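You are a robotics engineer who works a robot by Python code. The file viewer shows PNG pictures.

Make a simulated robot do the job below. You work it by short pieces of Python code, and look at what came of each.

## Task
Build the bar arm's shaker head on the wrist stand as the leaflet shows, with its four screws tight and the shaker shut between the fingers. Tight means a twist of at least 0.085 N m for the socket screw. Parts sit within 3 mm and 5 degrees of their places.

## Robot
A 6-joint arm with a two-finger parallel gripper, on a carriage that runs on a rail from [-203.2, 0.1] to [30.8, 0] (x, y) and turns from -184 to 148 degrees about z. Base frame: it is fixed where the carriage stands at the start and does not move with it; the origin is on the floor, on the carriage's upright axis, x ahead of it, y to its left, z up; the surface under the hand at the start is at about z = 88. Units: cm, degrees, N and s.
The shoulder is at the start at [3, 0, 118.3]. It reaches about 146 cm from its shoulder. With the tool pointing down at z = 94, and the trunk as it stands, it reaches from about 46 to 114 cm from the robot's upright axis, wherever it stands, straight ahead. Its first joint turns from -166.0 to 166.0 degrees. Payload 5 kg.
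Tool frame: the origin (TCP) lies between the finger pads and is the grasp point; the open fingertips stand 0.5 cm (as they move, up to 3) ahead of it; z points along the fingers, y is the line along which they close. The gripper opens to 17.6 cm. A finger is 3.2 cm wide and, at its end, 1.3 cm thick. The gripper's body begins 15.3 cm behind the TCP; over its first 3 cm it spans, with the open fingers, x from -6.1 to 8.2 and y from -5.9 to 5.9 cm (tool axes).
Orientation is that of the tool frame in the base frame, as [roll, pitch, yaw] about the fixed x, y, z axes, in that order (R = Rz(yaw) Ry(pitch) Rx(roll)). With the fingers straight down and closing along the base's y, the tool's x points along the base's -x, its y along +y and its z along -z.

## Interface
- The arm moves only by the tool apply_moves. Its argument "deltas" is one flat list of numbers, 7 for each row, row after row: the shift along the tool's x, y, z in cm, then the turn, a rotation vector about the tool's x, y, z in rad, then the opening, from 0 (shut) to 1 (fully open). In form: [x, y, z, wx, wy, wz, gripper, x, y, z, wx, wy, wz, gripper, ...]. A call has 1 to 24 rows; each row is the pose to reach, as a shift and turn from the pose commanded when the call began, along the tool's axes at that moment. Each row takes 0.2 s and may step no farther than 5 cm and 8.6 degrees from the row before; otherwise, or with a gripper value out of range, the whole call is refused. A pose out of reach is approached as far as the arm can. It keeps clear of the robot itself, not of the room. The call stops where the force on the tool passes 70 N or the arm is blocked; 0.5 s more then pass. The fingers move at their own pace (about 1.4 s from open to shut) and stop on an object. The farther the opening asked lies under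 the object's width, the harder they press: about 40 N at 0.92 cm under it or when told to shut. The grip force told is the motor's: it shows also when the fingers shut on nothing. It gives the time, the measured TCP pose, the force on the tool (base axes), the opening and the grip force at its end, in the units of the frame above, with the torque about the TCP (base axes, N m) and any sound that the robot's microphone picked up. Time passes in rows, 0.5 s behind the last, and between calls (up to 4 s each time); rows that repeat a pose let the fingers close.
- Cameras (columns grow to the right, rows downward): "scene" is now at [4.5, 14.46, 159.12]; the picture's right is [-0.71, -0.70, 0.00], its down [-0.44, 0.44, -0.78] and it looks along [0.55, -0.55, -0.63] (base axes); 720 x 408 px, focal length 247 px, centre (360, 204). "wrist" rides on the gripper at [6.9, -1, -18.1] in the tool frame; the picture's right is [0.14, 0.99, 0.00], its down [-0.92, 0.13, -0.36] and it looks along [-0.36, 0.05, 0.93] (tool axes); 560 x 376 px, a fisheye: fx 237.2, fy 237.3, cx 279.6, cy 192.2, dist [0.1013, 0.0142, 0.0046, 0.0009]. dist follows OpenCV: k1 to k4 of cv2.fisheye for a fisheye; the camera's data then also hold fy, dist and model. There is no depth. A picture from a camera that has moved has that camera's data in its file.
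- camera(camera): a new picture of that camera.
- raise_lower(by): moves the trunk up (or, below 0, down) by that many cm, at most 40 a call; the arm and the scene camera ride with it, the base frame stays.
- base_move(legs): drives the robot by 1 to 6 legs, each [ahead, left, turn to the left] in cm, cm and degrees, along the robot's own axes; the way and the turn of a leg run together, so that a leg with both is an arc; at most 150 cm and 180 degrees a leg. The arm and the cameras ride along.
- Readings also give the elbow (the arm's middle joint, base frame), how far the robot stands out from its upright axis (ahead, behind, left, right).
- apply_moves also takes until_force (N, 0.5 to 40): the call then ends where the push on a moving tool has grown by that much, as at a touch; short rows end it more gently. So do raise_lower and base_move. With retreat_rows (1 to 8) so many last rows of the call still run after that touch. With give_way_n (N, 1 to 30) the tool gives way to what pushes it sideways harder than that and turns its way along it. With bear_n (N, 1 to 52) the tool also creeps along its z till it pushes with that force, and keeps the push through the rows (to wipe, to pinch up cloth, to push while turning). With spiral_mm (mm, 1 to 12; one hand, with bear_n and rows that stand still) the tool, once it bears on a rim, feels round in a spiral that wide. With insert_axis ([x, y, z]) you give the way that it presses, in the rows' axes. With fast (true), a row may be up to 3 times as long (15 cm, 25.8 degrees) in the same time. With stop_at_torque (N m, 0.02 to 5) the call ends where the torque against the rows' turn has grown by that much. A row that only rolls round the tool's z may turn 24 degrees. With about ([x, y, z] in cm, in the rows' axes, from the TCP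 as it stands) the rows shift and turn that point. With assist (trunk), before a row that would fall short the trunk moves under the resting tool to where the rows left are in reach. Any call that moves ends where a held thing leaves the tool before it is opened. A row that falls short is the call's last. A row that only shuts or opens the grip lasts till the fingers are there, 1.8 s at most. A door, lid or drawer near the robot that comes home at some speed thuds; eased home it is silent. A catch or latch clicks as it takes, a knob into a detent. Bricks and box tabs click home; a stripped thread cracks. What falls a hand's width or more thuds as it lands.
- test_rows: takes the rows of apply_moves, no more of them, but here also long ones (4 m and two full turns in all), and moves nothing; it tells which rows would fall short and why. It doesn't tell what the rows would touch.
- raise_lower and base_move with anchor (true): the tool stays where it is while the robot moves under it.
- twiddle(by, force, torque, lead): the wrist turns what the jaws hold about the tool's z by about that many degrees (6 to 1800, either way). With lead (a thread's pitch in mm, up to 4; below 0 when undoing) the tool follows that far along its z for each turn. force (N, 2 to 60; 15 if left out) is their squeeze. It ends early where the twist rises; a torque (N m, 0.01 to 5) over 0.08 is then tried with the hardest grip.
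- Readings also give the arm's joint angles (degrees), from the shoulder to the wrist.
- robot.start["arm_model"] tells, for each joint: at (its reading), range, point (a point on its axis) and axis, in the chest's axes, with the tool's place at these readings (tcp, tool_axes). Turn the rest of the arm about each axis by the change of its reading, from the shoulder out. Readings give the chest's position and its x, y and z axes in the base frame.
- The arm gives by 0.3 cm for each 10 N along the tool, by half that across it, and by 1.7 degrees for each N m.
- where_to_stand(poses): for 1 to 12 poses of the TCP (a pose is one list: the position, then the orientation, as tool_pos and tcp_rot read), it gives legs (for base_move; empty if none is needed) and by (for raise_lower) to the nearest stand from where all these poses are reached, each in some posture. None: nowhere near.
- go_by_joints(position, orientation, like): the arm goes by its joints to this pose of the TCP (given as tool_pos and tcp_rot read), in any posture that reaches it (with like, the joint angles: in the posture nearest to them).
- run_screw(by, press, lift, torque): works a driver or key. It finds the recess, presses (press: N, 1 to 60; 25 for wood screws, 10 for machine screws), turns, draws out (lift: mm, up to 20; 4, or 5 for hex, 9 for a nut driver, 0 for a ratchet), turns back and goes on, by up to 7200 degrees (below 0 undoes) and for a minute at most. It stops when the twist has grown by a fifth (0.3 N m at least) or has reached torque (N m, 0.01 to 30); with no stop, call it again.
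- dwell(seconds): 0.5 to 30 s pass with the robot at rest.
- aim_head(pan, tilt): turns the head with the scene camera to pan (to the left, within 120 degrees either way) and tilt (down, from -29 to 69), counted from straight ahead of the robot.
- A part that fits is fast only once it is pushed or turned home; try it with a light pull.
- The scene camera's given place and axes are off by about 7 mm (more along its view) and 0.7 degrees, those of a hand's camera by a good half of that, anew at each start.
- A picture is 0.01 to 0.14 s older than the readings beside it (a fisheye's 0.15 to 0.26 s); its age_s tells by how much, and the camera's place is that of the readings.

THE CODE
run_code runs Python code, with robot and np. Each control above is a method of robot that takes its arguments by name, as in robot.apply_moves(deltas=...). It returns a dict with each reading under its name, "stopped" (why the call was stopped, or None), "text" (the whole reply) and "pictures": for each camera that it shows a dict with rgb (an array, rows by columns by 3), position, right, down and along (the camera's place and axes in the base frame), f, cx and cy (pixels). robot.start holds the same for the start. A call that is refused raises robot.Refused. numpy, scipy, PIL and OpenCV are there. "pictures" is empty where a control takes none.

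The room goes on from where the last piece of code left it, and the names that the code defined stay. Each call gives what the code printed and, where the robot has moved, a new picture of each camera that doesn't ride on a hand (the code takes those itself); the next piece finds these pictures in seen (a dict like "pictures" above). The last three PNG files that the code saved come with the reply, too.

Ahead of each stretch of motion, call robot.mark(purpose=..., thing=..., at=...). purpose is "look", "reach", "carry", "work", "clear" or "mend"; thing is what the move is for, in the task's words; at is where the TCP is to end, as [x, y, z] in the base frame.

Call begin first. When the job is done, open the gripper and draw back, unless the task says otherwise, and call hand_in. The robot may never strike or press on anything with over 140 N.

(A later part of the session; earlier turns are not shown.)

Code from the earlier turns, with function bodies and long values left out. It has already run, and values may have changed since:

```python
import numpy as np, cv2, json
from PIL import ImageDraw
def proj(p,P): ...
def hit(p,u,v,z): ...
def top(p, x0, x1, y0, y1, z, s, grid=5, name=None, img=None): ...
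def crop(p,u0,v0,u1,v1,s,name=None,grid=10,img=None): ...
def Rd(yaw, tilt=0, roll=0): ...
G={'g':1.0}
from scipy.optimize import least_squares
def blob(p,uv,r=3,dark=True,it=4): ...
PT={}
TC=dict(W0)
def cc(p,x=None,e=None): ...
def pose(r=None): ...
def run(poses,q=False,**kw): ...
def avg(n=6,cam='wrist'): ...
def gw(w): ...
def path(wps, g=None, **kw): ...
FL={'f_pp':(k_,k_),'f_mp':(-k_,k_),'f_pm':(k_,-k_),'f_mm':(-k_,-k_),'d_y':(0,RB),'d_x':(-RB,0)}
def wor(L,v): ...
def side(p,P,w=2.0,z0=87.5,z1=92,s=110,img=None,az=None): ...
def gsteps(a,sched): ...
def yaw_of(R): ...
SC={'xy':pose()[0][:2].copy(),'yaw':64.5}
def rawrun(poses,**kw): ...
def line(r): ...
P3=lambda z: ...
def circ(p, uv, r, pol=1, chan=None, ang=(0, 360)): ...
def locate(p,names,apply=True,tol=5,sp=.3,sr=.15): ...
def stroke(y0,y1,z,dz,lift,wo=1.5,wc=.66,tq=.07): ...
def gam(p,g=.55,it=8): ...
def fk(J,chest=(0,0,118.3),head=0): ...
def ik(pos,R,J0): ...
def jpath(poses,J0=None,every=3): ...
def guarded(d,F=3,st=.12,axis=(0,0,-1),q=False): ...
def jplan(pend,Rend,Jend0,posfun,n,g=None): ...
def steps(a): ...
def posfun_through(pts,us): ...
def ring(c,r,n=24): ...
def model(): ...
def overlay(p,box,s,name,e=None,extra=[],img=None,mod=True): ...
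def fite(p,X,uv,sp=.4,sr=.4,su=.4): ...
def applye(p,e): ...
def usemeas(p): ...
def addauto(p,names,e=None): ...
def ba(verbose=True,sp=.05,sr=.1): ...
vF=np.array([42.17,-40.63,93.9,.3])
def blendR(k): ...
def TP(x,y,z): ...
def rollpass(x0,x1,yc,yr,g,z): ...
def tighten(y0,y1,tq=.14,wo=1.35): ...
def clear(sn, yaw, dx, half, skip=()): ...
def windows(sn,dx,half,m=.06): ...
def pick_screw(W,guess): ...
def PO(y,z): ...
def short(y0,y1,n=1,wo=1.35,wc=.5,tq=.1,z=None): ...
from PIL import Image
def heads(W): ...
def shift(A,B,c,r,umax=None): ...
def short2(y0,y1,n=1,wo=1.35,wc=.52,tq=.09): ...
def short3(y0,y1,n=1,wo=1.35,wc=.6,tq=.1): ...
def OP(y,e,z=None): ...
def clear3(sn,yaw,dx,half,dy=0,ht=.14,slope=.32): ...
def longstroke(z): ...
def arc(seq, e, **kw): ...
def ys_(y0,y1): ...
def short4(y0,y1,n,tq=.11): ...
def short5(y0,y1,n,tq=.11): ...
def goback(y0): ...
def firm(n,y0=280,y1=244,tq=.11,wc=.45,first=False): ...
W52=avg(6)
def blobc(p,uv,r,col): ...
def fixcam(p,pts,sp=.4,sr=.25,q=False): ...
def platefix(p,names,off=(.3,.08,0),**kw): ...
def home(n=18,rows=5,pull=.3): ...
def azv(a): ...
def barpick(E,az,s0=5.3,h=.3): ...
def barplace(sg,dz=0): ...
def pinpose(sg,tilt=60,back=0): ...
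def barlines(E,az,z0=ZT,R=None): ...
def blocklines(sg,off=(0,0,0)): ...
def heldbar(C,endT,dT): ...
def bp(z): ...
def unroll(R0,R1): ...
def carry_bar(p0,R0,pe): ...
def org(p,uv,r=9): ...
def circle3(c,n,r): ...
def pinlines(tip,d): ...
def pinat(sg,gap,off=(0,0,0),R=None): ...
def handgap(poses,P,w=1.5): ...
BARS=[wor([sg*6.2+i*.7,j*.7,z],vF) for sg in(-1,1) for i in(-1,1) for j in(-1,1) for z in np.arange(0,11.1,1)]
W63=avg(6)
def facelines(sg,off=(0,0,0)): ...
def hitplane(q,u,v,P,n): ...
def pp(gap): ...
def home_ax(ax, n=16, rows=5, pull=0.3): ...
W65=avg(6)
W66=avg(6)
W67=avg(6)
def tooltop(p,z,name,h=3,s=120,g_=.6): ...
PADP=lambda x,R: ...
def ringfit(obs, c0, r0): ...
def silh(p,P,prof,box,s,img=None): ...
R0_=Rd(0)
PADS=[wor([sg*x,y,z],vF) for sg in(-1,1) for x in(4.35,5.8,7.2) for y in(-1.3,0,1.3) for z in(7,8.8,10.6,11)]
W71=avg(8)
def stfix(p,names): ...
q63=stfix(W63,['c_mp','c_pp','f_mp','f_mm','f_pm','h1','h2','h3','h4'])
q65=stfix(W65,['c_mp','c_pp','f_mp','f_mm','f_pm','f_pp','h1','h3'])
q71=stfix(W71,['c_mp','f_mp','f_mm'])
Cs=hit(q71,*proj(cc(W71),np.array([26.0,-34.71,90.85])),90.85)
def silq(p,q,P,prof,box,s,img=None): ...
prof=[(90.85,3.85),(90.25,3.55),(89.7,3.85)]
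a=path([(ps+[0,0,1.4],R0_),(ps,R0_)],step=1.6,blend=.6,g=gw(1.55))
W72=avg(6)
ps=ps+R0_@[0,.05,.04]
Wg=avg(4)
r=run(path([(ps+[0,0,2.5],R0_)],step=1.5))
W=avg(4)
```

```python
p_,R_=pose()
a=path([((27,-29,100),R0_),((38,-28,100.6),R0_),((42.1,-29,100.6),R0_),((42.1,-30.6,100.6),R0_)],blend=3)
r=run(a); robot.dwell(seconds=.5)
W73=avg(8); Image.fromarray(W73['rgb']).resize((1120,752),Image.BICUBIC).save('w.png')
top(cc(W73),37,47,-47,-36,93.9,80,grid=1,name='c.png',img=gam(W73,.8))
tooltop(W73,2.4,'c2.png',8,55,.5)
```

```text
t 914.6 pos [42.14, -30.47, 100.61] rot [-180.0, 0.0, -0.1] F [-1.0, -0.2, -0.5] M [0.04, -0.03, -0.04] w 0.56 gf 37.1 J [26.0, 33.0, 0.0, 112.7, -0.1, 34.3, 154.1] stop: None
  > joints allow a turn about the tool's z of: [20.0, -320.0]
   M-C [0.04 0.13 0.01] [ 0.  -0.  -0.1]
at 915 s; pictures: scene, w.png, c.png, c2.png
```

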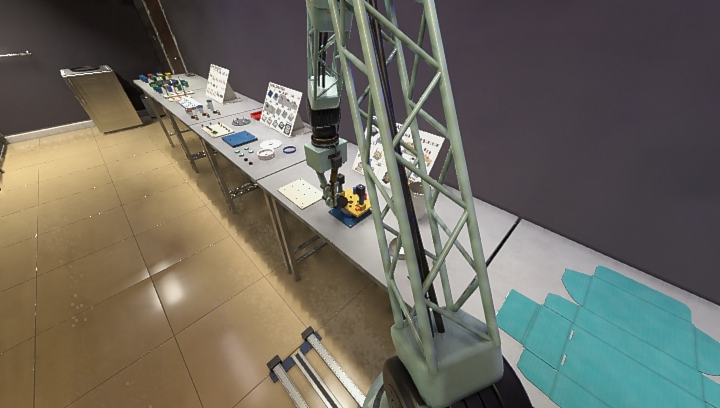

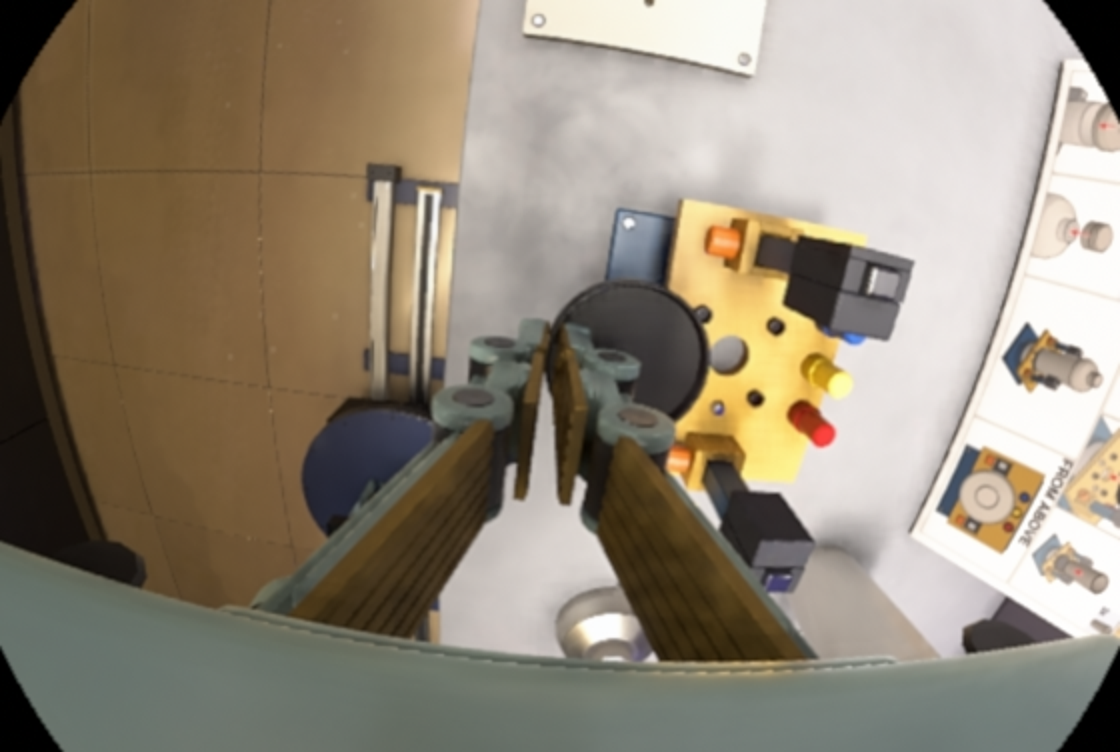

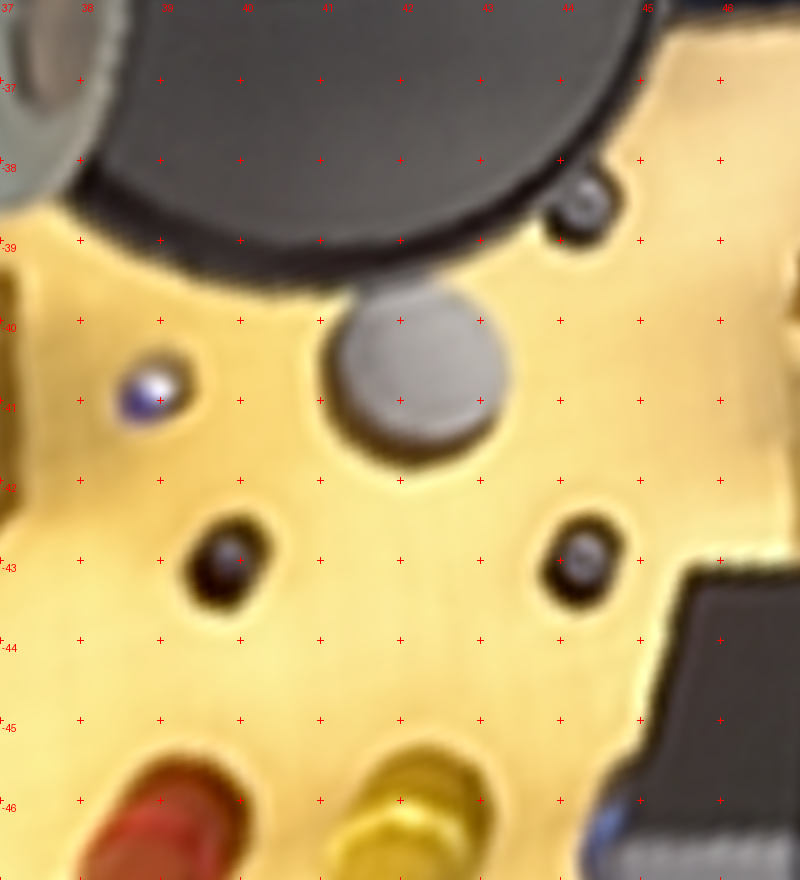

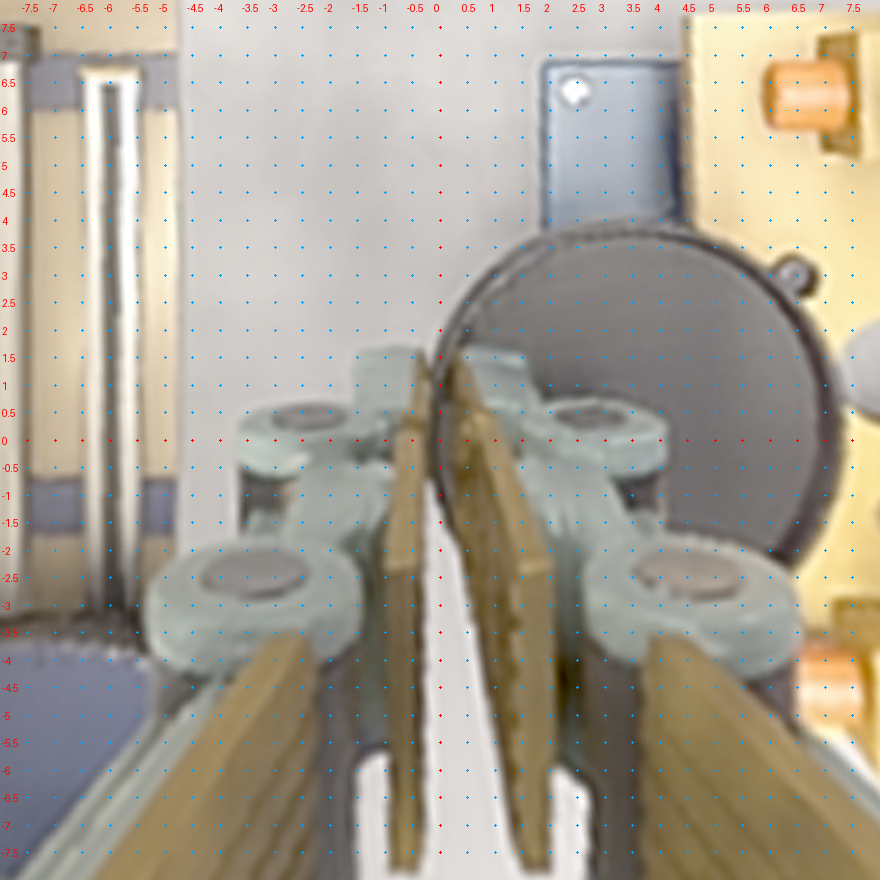

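```python
SC['xy']=np.array([42.14,-37.17])
r=run(path([(P3(100.3),R0_),(P3(99.35),R0_)],step=2.2,blend=.8))
r=guarded(1.7,F=3.5,st=.14)
print('stub bottom',r['tool_pos'][2]-5.08)
W=avg(4); tooltop(W,2.4,'c2.png',8,55,.5)
```

```text
t 916.8 pos [42.17, -37.11, 99.23] rot [179.9, -0.1, -0.1] F [-0.3, 0.1, -0.4] M [0.02, 0.01, 0.0] w 0.56 gf 37.2 J [30.7, 35.7, 0.0, 109.0, 0.0, 35.1, 149.3] stop: None
  > joints allow a turn about the tool's z of: [20.0, -320.0]
   M-C [ 0.03  0.06 -0.12] [-0.1 -0.1 -0.1]
t 919.4 pos [42.15, -37.02, 98.2] yaw -0.1 F [0.0, 1.2, 0.0] M [0.03, 0.0, -0.01] w 0.56 gf 37.8 stopped in row 10: the force on the tool changed by as much as was asked; the commanded pose now lies on the row's line, as far along as the tool got []
   C [ 42.14 -37.17  98.32]
stub bottom 93.12
at 919 s; pictures: scene, c2.png
```

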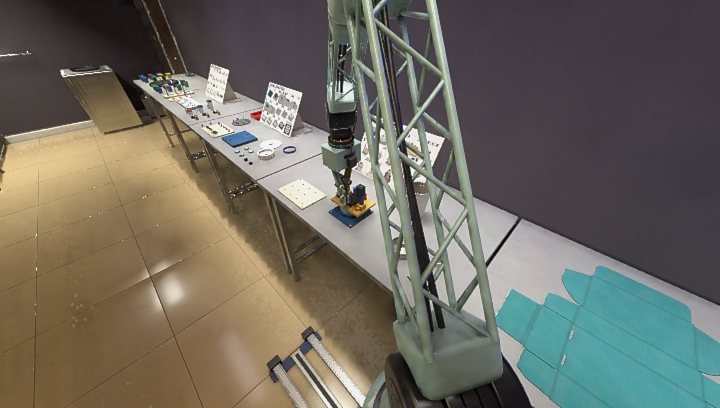

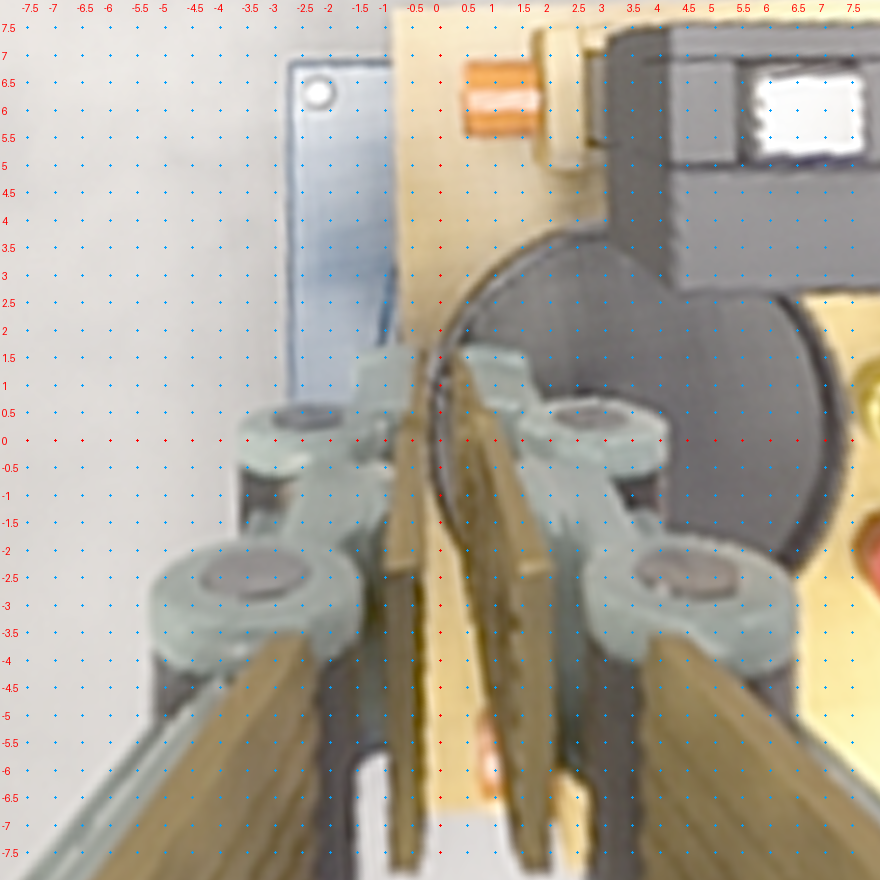

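```python
q67=stfix(W67,['f_mp','f_mm','f_pm','f_pp','h1','h2','h3','h4']); q66=stfix(W66,['c_pp','f_pp','f_mm','f_pm','h1','h2','h3'])
q52=cc(W52,None,W52['e'])
o67=[(54,29.2),(8,95),(66,172.5),(109.3,105),(30,42),(92,52),(28,150),(100,150)]
crop(W52,425,160,525,270,8,'c2.png',img=gam(W52,.8))
Image.fromarray(side(W66,(19.6,-58,0),6,86,106,45,img=gam(W66,.9))).save('c.png')
```

```text
f_mp [1.2 0.7] f_mm [0.9 0.6] f_pm [0.5 0.8] f_pp [0.9 0.8] h1 [-6.7 -4.1] h2 [0.4 0.9] h3 [0.5 0.7] h4 [0.4 0.7] fix [-0.07 -0.01 -0.05 -0.02  0.    0.07] res [-0.2  0.   0.   0.1  0.2 -0.1 -0.  -0.1  7.1  4.8 -0.1 -0.2 -0.1 -0.  -0.1 -0. ]
c_pp [-14.5  -0. ] f_pp [-0.4 -0.4] f_mm [ 0.1 -0.1] f_pm [-0.  -0.4] h1 [-1.5 -0.4] h2 [-1.6 -0.4] h3 [-1.2 -0.3] fix [ 0.01 -0.24 -0.14 -0.11  0.09  0.14] res [13.4  0.1 -0.1  0.1 -0.1 -0.1 -0.2  0.  -0.1  0.1  0.  -0.  -0.  -0.1]
elev 12
at 919 s; pictures: c2.png, c.png
```

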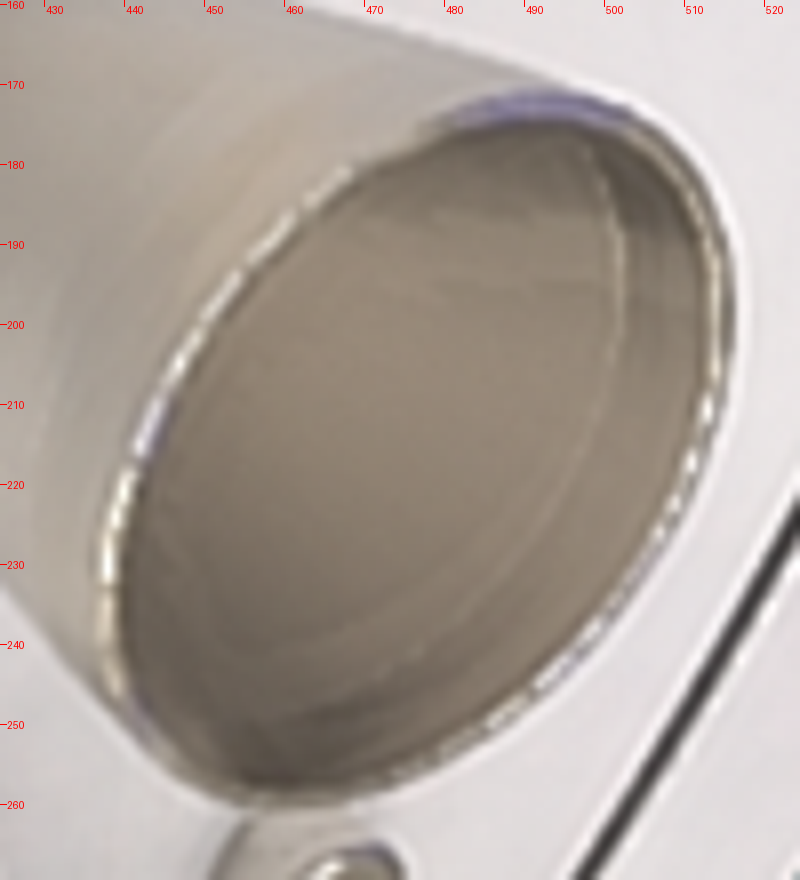

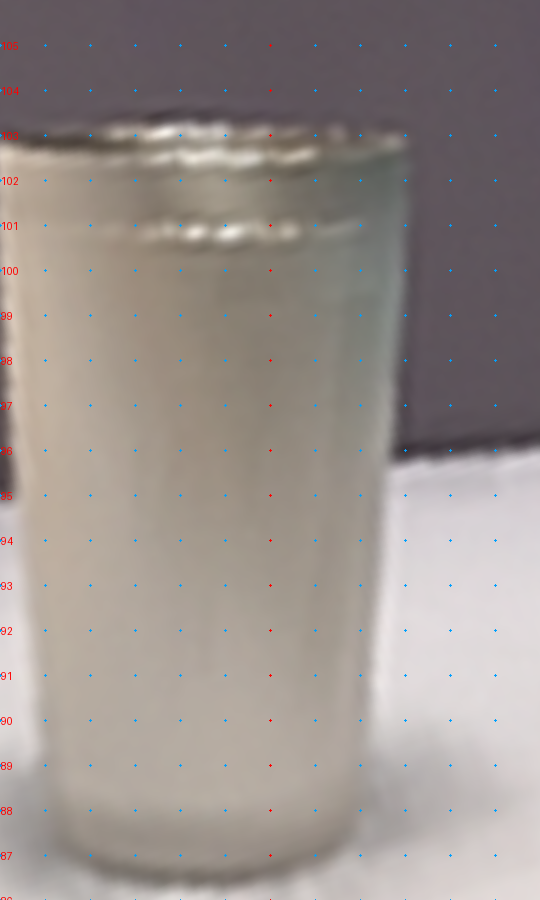

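```python
o52=[(492,170.4),(516.5,198),(460,260.5),(436.5,232),(508,176.5),(503,236),(482,254),(441,251)]
o67=[(54,29.2),(8,95),(66,172.5),(109.5,105),(25.5,42),(27,153.5),(11,70),(84,167.5)]
def ringfit(obs,x0):
    t=np.linspace(0,2*np.pi,1440)
    def f(v):
        out=[]; C=np.c_[v[0]+v[3]*np.cos(t),v[1]+v[3]*np.sin(t),np.full(len(t),v[2])]
        for q,uvs in obs:
            P=proj(q,C)
            for u in uvs:
                k=np.linalg.norm(P-u,axis=1).argmin(); tg=P[(k+3)%len(t)]-P[k-3]; n=np.array([tg[1],-tg[0]])/np.linalg.norm(tg); out.append((np.array(u)-P[k])@n)
        return np.array(out)
    s=least_squares(f,np.array(x0,float),loss='soft_l1',diff_step=1e-4); print(np.round(s.x,2),np.round(s.fun,1)); return s.x
TR=ringfit([(q52,o52),(q67,o67)],[21,-57,102.5,4.5])
prof=[(TR[2],TR[3]),(88.12,3.2),(88.9,3.4),(TR[2]-1.8,TR[3]-.05)]
Image.fromarray(silq(W66,q66,TR,prof,np.array([320,78,405,180]),8,gam(W66,.9))).save('c.png')
Image.fromarray(silq(W67,q67,TR,prof,np.array([0,20,195,185]),5,gam(W67,.9))).save('c2.png')
```

```text
[ 21.18 -58.39 102.92   4.5 ] [-0.  -1.6 -0.6  0.3 -0.6 -2.1 -1.2  0.4  0.1  1.3  0.7 -1.1  0.6 -1.2  1.4  0.3]
at 919 s; pictures: c.png, c2.png
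```

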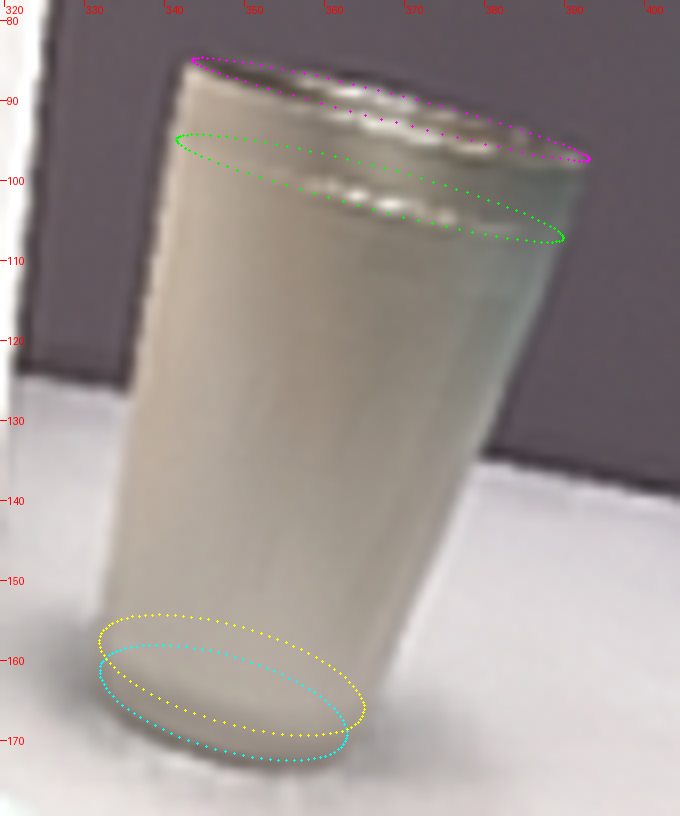

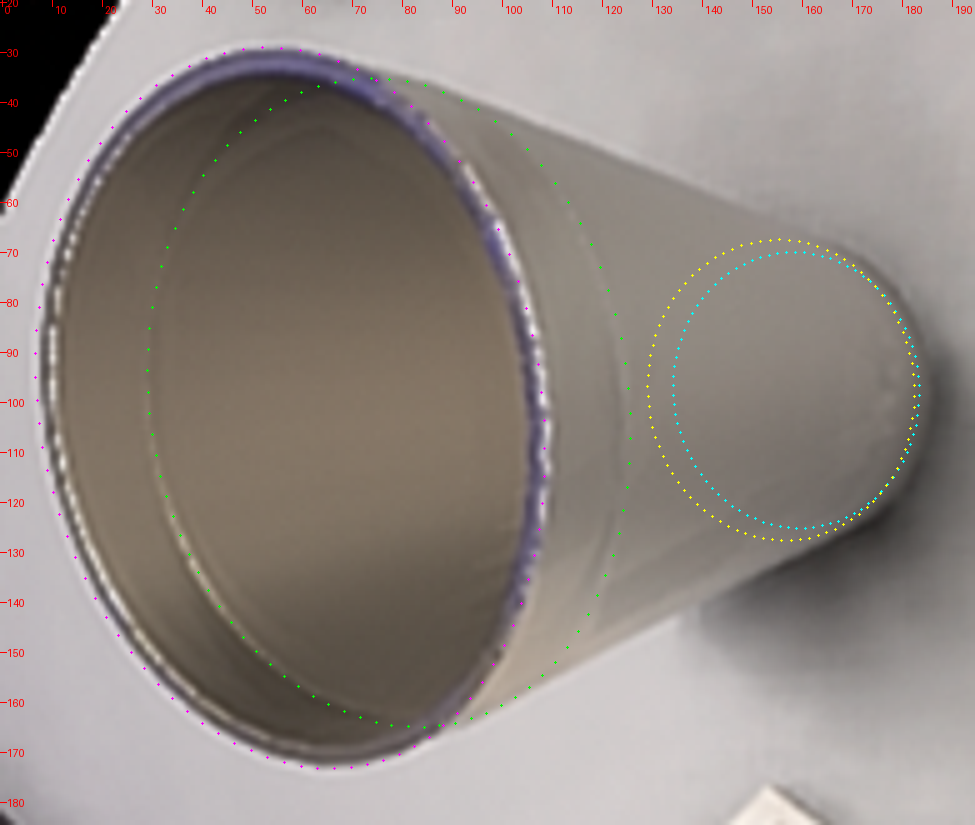

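```python
robot.mark(purpose="clear",thing="seat disc",at=[42.1,-36.5,109])
p_,R_=pose(); r=rawrun([(p_+[0,0,.06],R_,gw(1.35))]); line(r)
R90=Rd(90); ht=np.array([21.2,-58.4,107.5])
robot.mark(purpose="reach",thing="tin",at=[21.2,-58.4,103])
a=path([(p_+[0,0,3],R_),(p_+[0,1,11.5],R_),((31,-48,112),Rd(50)),(ht+[1,1,2.5],Rd(87)),(ht,R90)],blend=3); a=gsteps(a,[(4,11)])
print(handgap(a[:4],BARS+PADS,1.4),handgap(a[4:],BARS+PADS,11))
r=run(a); robot.dwell(seconds=.5)
W74=avg(6); Image.fromarray(W74['rgb']).resize((1120,752),Image.BICUBIC).save('w.png')
top(cc(W74),15,27.5,-64.5,-52,102.85,70,grid=1,name='c.png',img=gam(W74,.8))
```

```text
t 920.1 pos [42.22, -37.14, 98.35] yaw -0.1 F [0.4, -0.3, 0.2] M [0.03, -0.02, 0.0] w 1.4 gf 0.0  []
[2.  2.  2.1 2.4] [ 2.4  2.8  3.1  3.4  4.3  6.2  8.2 10.2 12.  13.3 14.7 15.5 15.6 15.7]
t 924.1 pos [21.21, -58.38, 107.4] rot [179.7, -0.2, 90.0] F [-1.0, 0.4, -0.6] M [0.01, 0.01, 0.01] w 10.99 gf 0.1 J [54.8, 29.9, 0.0, 107.6, 0.5, 42.5, 34.8] stop: None
  > joints allow a turn about the tool's z of: [130.0, -200.0]
   M-C [ 0.01  0.02 -0.1 ] [ 0.2 -0.3 -0. ]
at 925 s; pictures: scene, w.png, c.png
```

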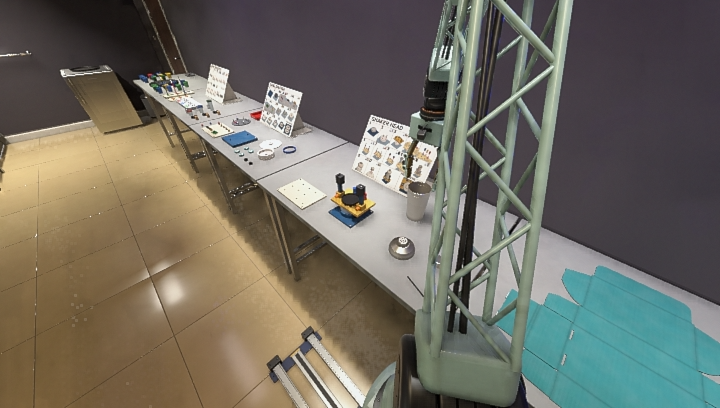

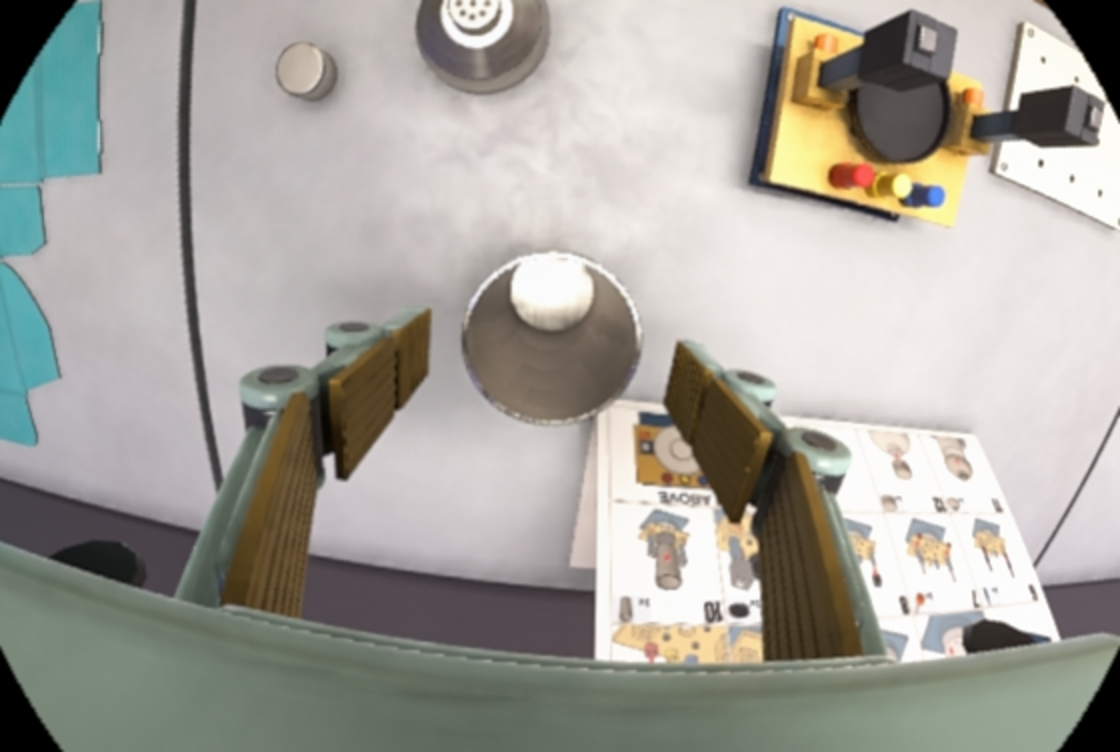

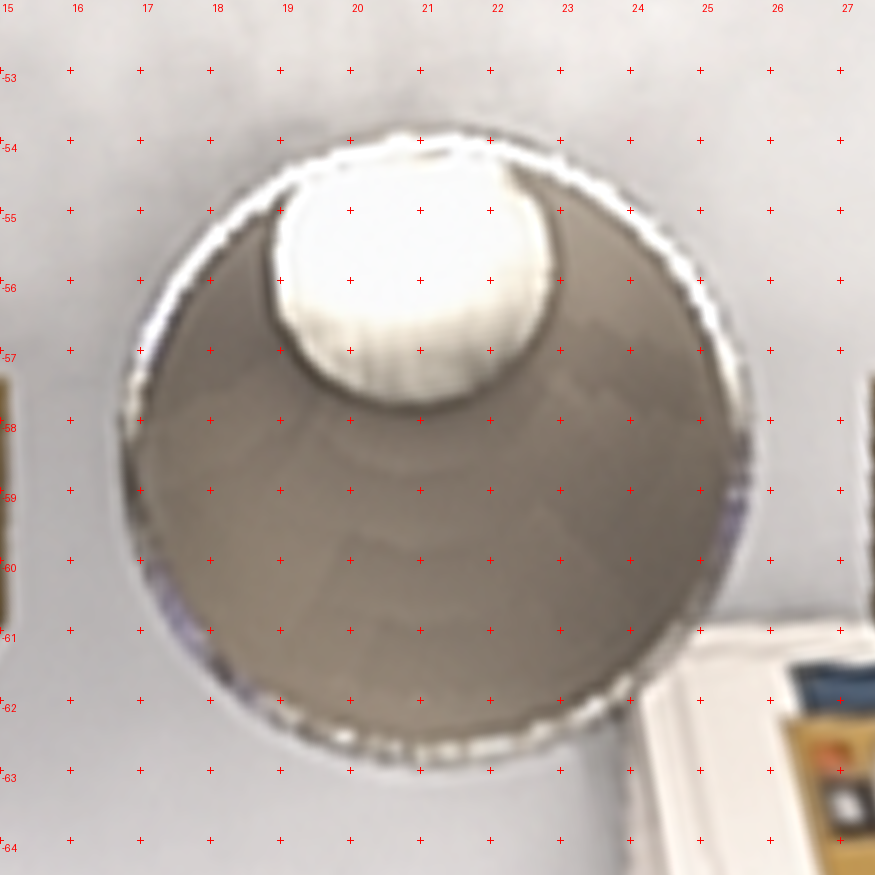

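```python
pt=np.array([21.22,-58.37,103.15])
r=run(path([(pt+[0,0,2],R90),(pt,R90)],step=2.2,blend=1))
r=rawrun([(pt,R90,gw(8.3))]); line(r); zg=r['tool_pos'][2]
Wg=avg(4)
robot.mark(purpose="carry",thing="tin",at=[42.17,-40.63,110.2])
hv=np.array([42.17,-40.65,120.8])
a=path([(pt+[0,0,6],R90),((25,-54,121),R90),((39,-43,123),R90),(hv,R90)],blend=4)
OB=np.array(BARS+PADS)
print([float(round(min(np.hypot(max(np.hypot(*(o[:2]-x[:2]))-4,0),max(x[2]-15-o[2],0)) for o in OB),1)) for x,R,_ in a])
r=run(a); robot.dwell(seconds=.5)
W75=avg(8); Image.fromarray(W75['rgb']).resize((1120,752),Image.BICUBIC).save('w.png')
Image.fromarray(np.hstack([np.array(tooltop(w,zg-102.85,None,6,50,.8)) for w in (Wg,W75)])).save('c.png')
```

```text
t 925.7 pos [21.21, -58.37, 103.22] rot [179.8, -0.2, 89.9] F [-0.1, -0.3, -0.3] M [0.0, -0.01, -0.01] w 10.99 gf 0.1 J [54.7, 32.6, 0.0, 109.1, 0.4, 38.3, 35.0] stop: None
  > joints allow a turn about the tool's z of: [130.0, -200.0]
   M-C [-0.01  0.    0.07] [ 0.2 -0.2 -0.1]
t 926.5 pos [21.22, -58.37, 103.24] yaw 89.9 F [0.0, 0.0, -0.2] M [0.04, -0.03, -0.01] w 8.94 gf 23.2  ['mean force: [0.16, -0.09, 0.11]']
[17.4, 17.2, 16.0, 14.4, 12.7, 10.2, 7.1, 4.1, 2.5, 2.9, 2.2, 1.2, 1.0, 1.0]
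t 929.8 pos [42.18, -40.65, 120.82] rot [179.8, 0.0, 89.8] F [-0.2, 0.4, -0.9] M [-0.03, 0.0, -0.02] w 8.94 gf 23.1 J [33.1, 25.4, 0.0, 96.4, 0.1, 58.1, 56.8] stop: None
  > joints allow a turn about the tool's z of: [110.0, -230.0]
   M-C [0.01 0.   0.02] [-0.  -0.2 -0.2]
at 930 s; pictures: scene, w.png, c.png
```

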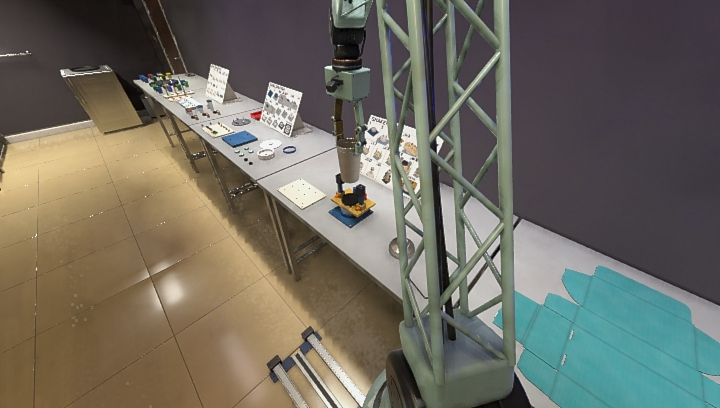

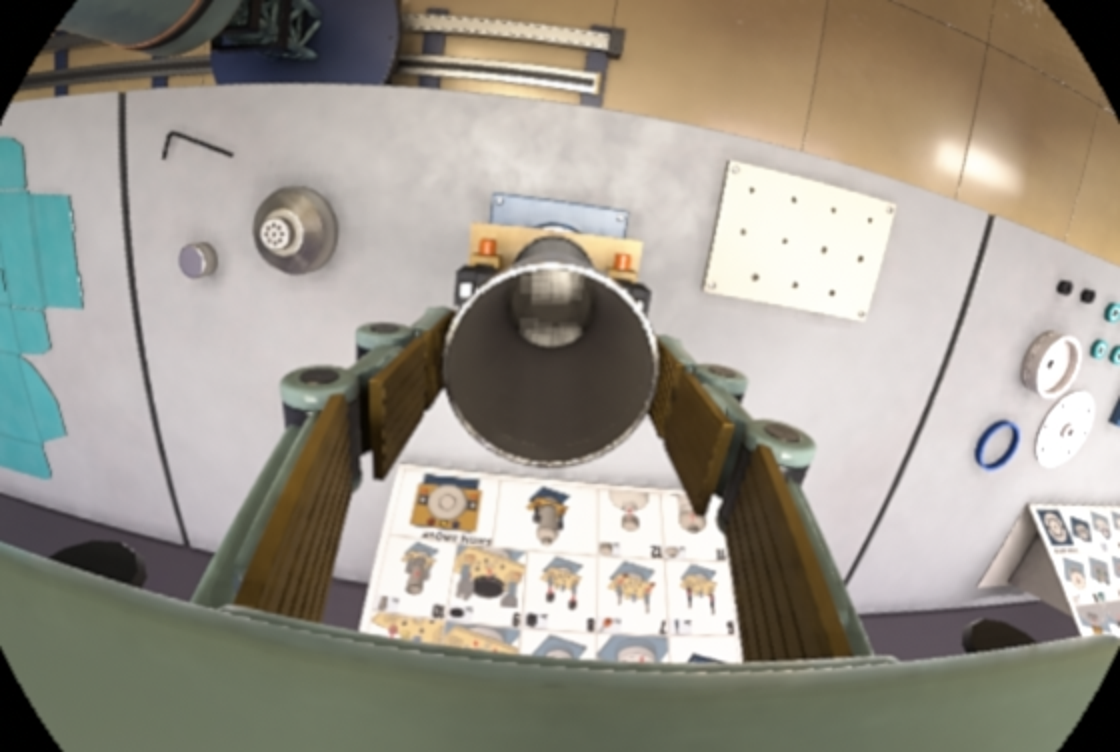

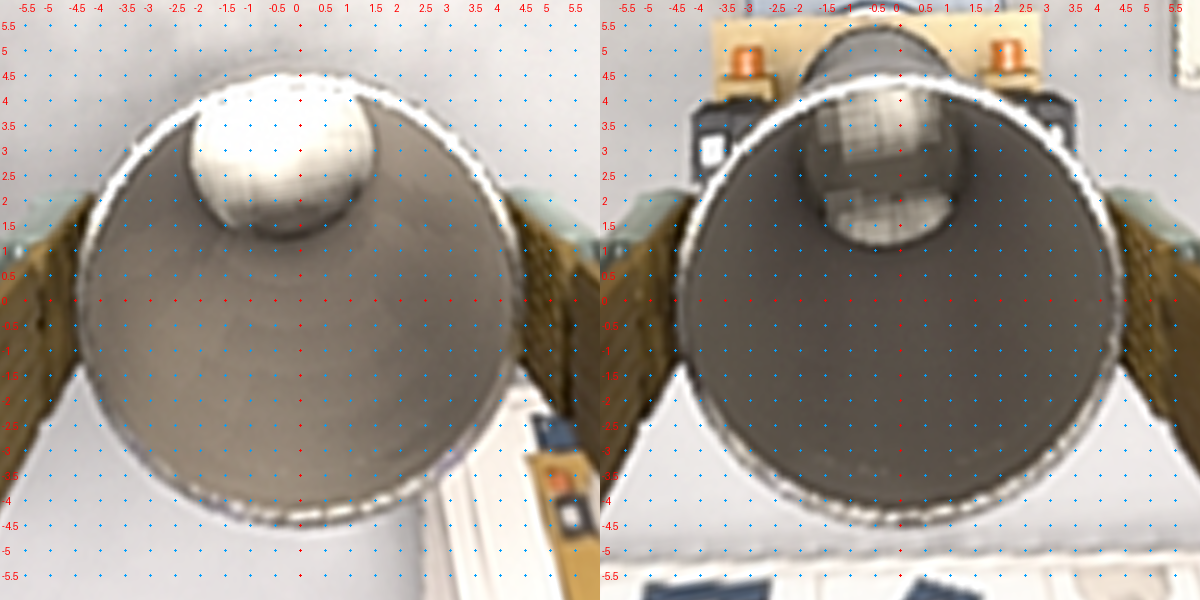

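```python
q75=stfix(W75,['c_mp','c_pp','h1','h2','h3','h4','h5'])
Image.fromarray(np.hstack([np.array(crop(w,245,110,310,185,9,None,img=gam(w,g_,15))) for w,g_ in ((Wg,1),(W75,.5))])).save('c.png')
def tl(z,r_,c=(0,0)): t=np.linspace(0,2*np.pi,9); return np.round(proj(cc(TC),np.c_[c[0]+r_*np.cos(t),c[1]+r_*np.sin(t),np.full(9,z)])[[0,2,4,6]],1)
print(tl(14.9,3.25)); print(tl(15.1,3.42)); print(tl(.4,4.5))
print(proj(q75,np.array([[42.17,-40.63+3.8,95.75],[42.17,-40.63+3.53,95.75]])))
```

```text
c_mp [-0.3 -1. ] c_pp [-5.5 -0.8] h1 [-0.4 -0.3] h2 [-0.3 -0.2] h3 [-0.1 -0.1] h4 [-0.2 -0.3] h5 [-0.4 -0.3] fix [ 0.15 -0.13 -0.01 -0.01  0.04  0.21] res [-0.2  0.1  5.1  0.2  0.1 -0.1  0.  -0.1 -0.3 -0.2 -0.2  0.   0.1  0.1]
[[278.9 127.4]
 [298.6 153.5]
 [272.8 172.4]
 [252.8 147.5]]
[[279.1 126. ]
 [299.6 153.4]
 [272.7 173.1]
 [251.7 147.1]]
[[282.5 131.4]
 [327.7 192.7]
 [268.4 232.6]
 [220.8 179.2]]
[[278.35596044 117.29776026]
 [278.14370886 118.80883778]]
at 930 s; pictures: c.png
```

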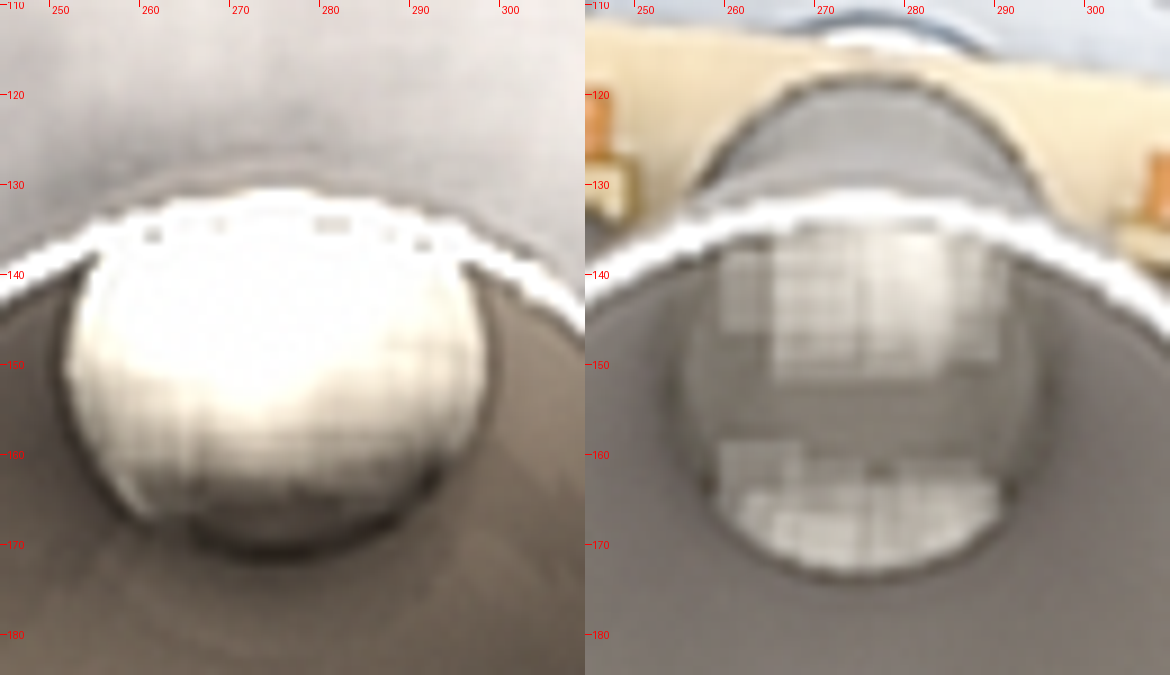

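```python
Rt=Rd(90,.8); SC['xy']=np.array([42.05,-40.52])
r=run(path([(P3(119),Rt),(P3(111.7),Rt)],step=1.6,blend=.8),until_force=5); 
W=avg(6); crop(W,235,105,320,190,9,'c.png',img=gam(W,.6,15))
q=cc(W); print(np.round(proj(q,np.array([[*SC['xy']+[0,rr],95.75] for rr in (3.8,3.53)])),1))
```

```text
t 934.5 pos [42.16, -40.43, 111.65] rot [179.8, -0.7, 89.9] F [-0.4, -0.6, -1.7] M [-0.04, 0.03, -0.01] w 8.94 gf 22.9 J [33.3, 29.6, 0.0, 101.6, 0.9, 49.0, 56.1] stop: None
  > joints allow a turn about the tool's z of: [110.0, -220.0]
   M-C [ 0.11  0.09 -0.05] [-0.1 -0.2 -0.1]
[[279.2 124.3]
 [278.9 126.2]]
at 935 s; pictures: scene, c.png
```

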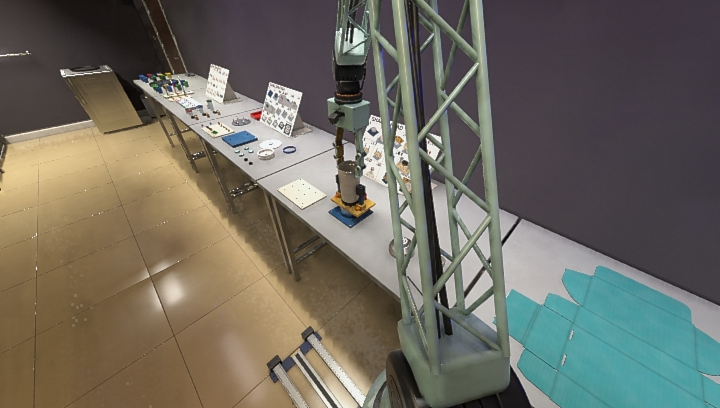

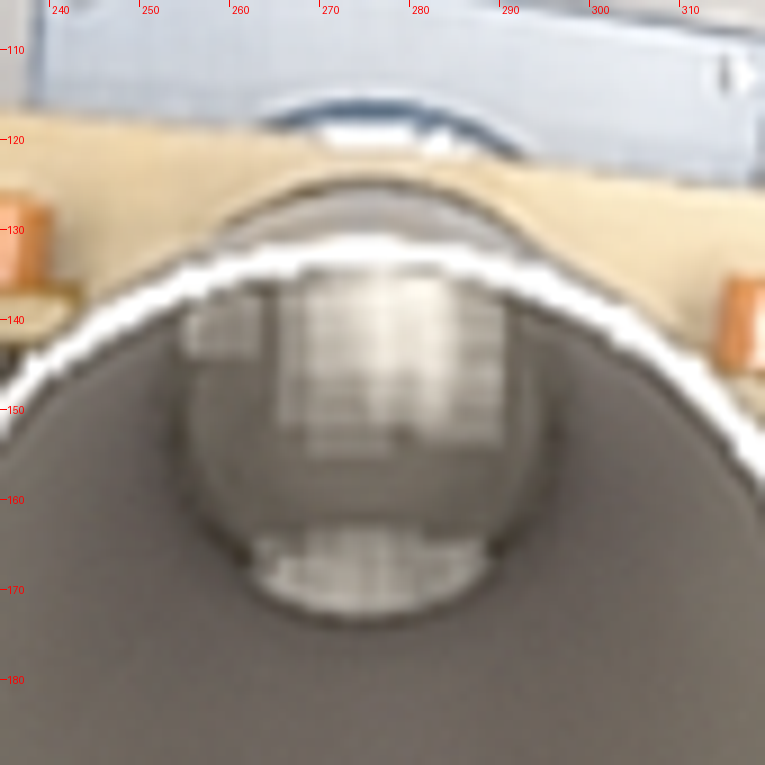

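```python
r=guarded(2.0,F=5,st=.15)
print('tin bottom',r['tool_pos'][2]-15.11)
W=avg(4); crop(W,235,105,320,190,9,'c.png',img=gam(W,.6,15))
```

```text
t 936.9 pos [42.01, -40.55, 110.85] yaw 89.9 F [0.4, -0.7, -0.5] M [-0.03, -0.11, 0.01] w 8.94 gf 22.5 stopped in row 9: the force on the tool changed by as much as was asked; the commanded pose now lies on the row's line, as far along as the tool got []
   C [ 42.05 -40.52 110.9 ]
tin bottom 95.74
at 937 s; pictures: scene, c.png
```

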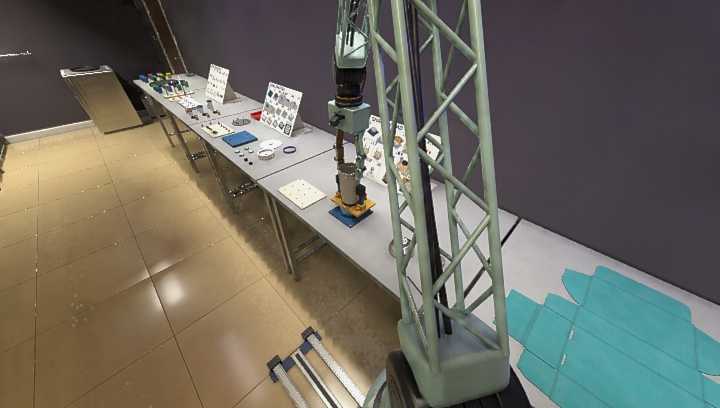

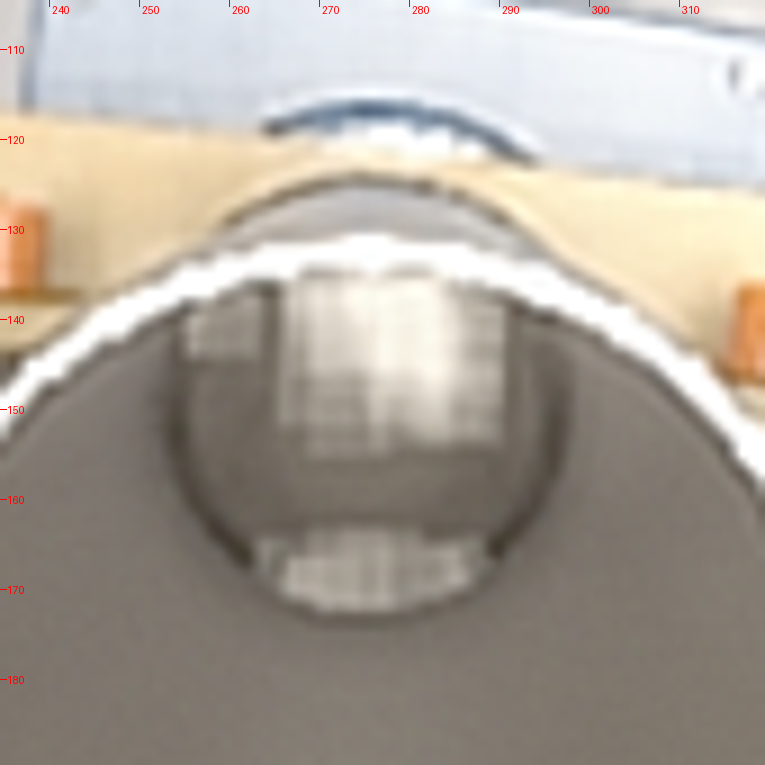

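```python
SC['xy']=SC['xy']+[.02,.2]
r=rawrun([(P3(111.05),Rt,G['g']),(P3(111.05),Rt,G['g'])]); line(r)
r=guarded(1.3,F=5,st=.15)
print('tin bottom',r['tool_pos'][2]-15.11)
W=avg(4); crop(W,235,105,320,190,9,'c.png',img=gam(W,.6,15))
```

```text
t 937.5 pos [42.1, -40.37, 110.86] yaw 89.9 F [-0.2, -0.8, -0.9] M [-0.07, -0.02, 0.01] w 8.94 gf 23.1  []
t 938.9 pos [42.12, -40.26, 110.74] yaw 90.0 F [0.3, -0.9, 1.0] M [-0.04, 0.06, -0.03] w 8.94 gf 22.6 stopped in row 4: the force on the tool changed by as much as was asked; the commanded pose now lies on the row's line, as far along as the tool got []
   C [ 42.07 -40.32 110.93]
tin bottom 95.63
at 939 s; pictures: scene, c.png
```

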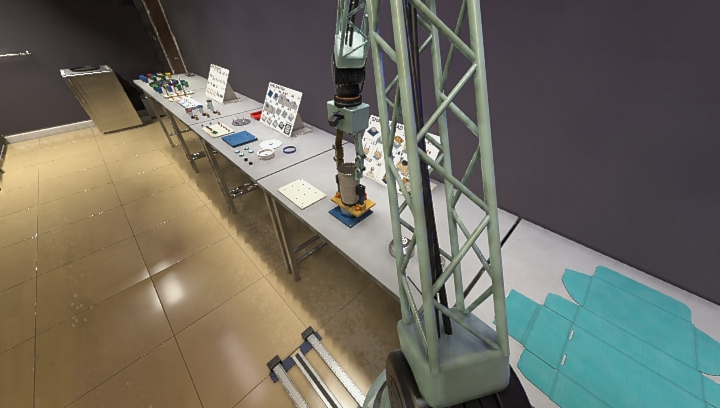

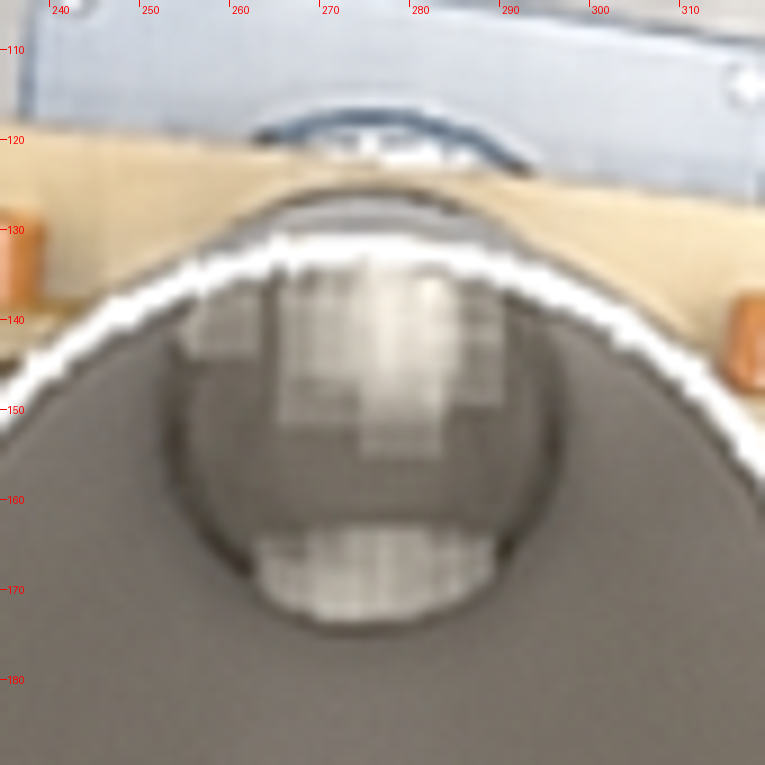

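```python
robot.mark(purpose="mend",thing="tin",at=[42.1,-40.4,110.3])
Rt2=Rd(90,1.9)
r=run([(P3(111.5),Rt,G['g']),(P3(111.6),Rd(90,1.4),G['g']),(P3(111.55),Rt2,G['g']),(P3(111.45),Rt2,G['g']),(P3(111.45),Rt2,G['g']),(P3(111.45),Rt2,G['g'])])
W=avg(6); crop(W,245,110,310,185,11,'c.png',img=gam(W,.6,15),grid=5)
```

```text
t 940.1 pos [42.16, -40.28, 111.36] rot [-180.0, -1.9, 90.0] F [1.1, 0.2, -1.6] M [-0.02, 0.0, -0.02] w 8.94 gf 22.4 J [33.5, 30.1, 0.0, 101.2, 2.1, 49.7, 55.1] stop: None
  > mean force: [0.46, -0.72, -1.88]
  > joints allow a turn about the tool's z of: [110.0, -220.0]
   M-C [ 0.09  0.04 -0.09] [-0.  0. -0.]
at 940 s; pictures: scene, c.png
```

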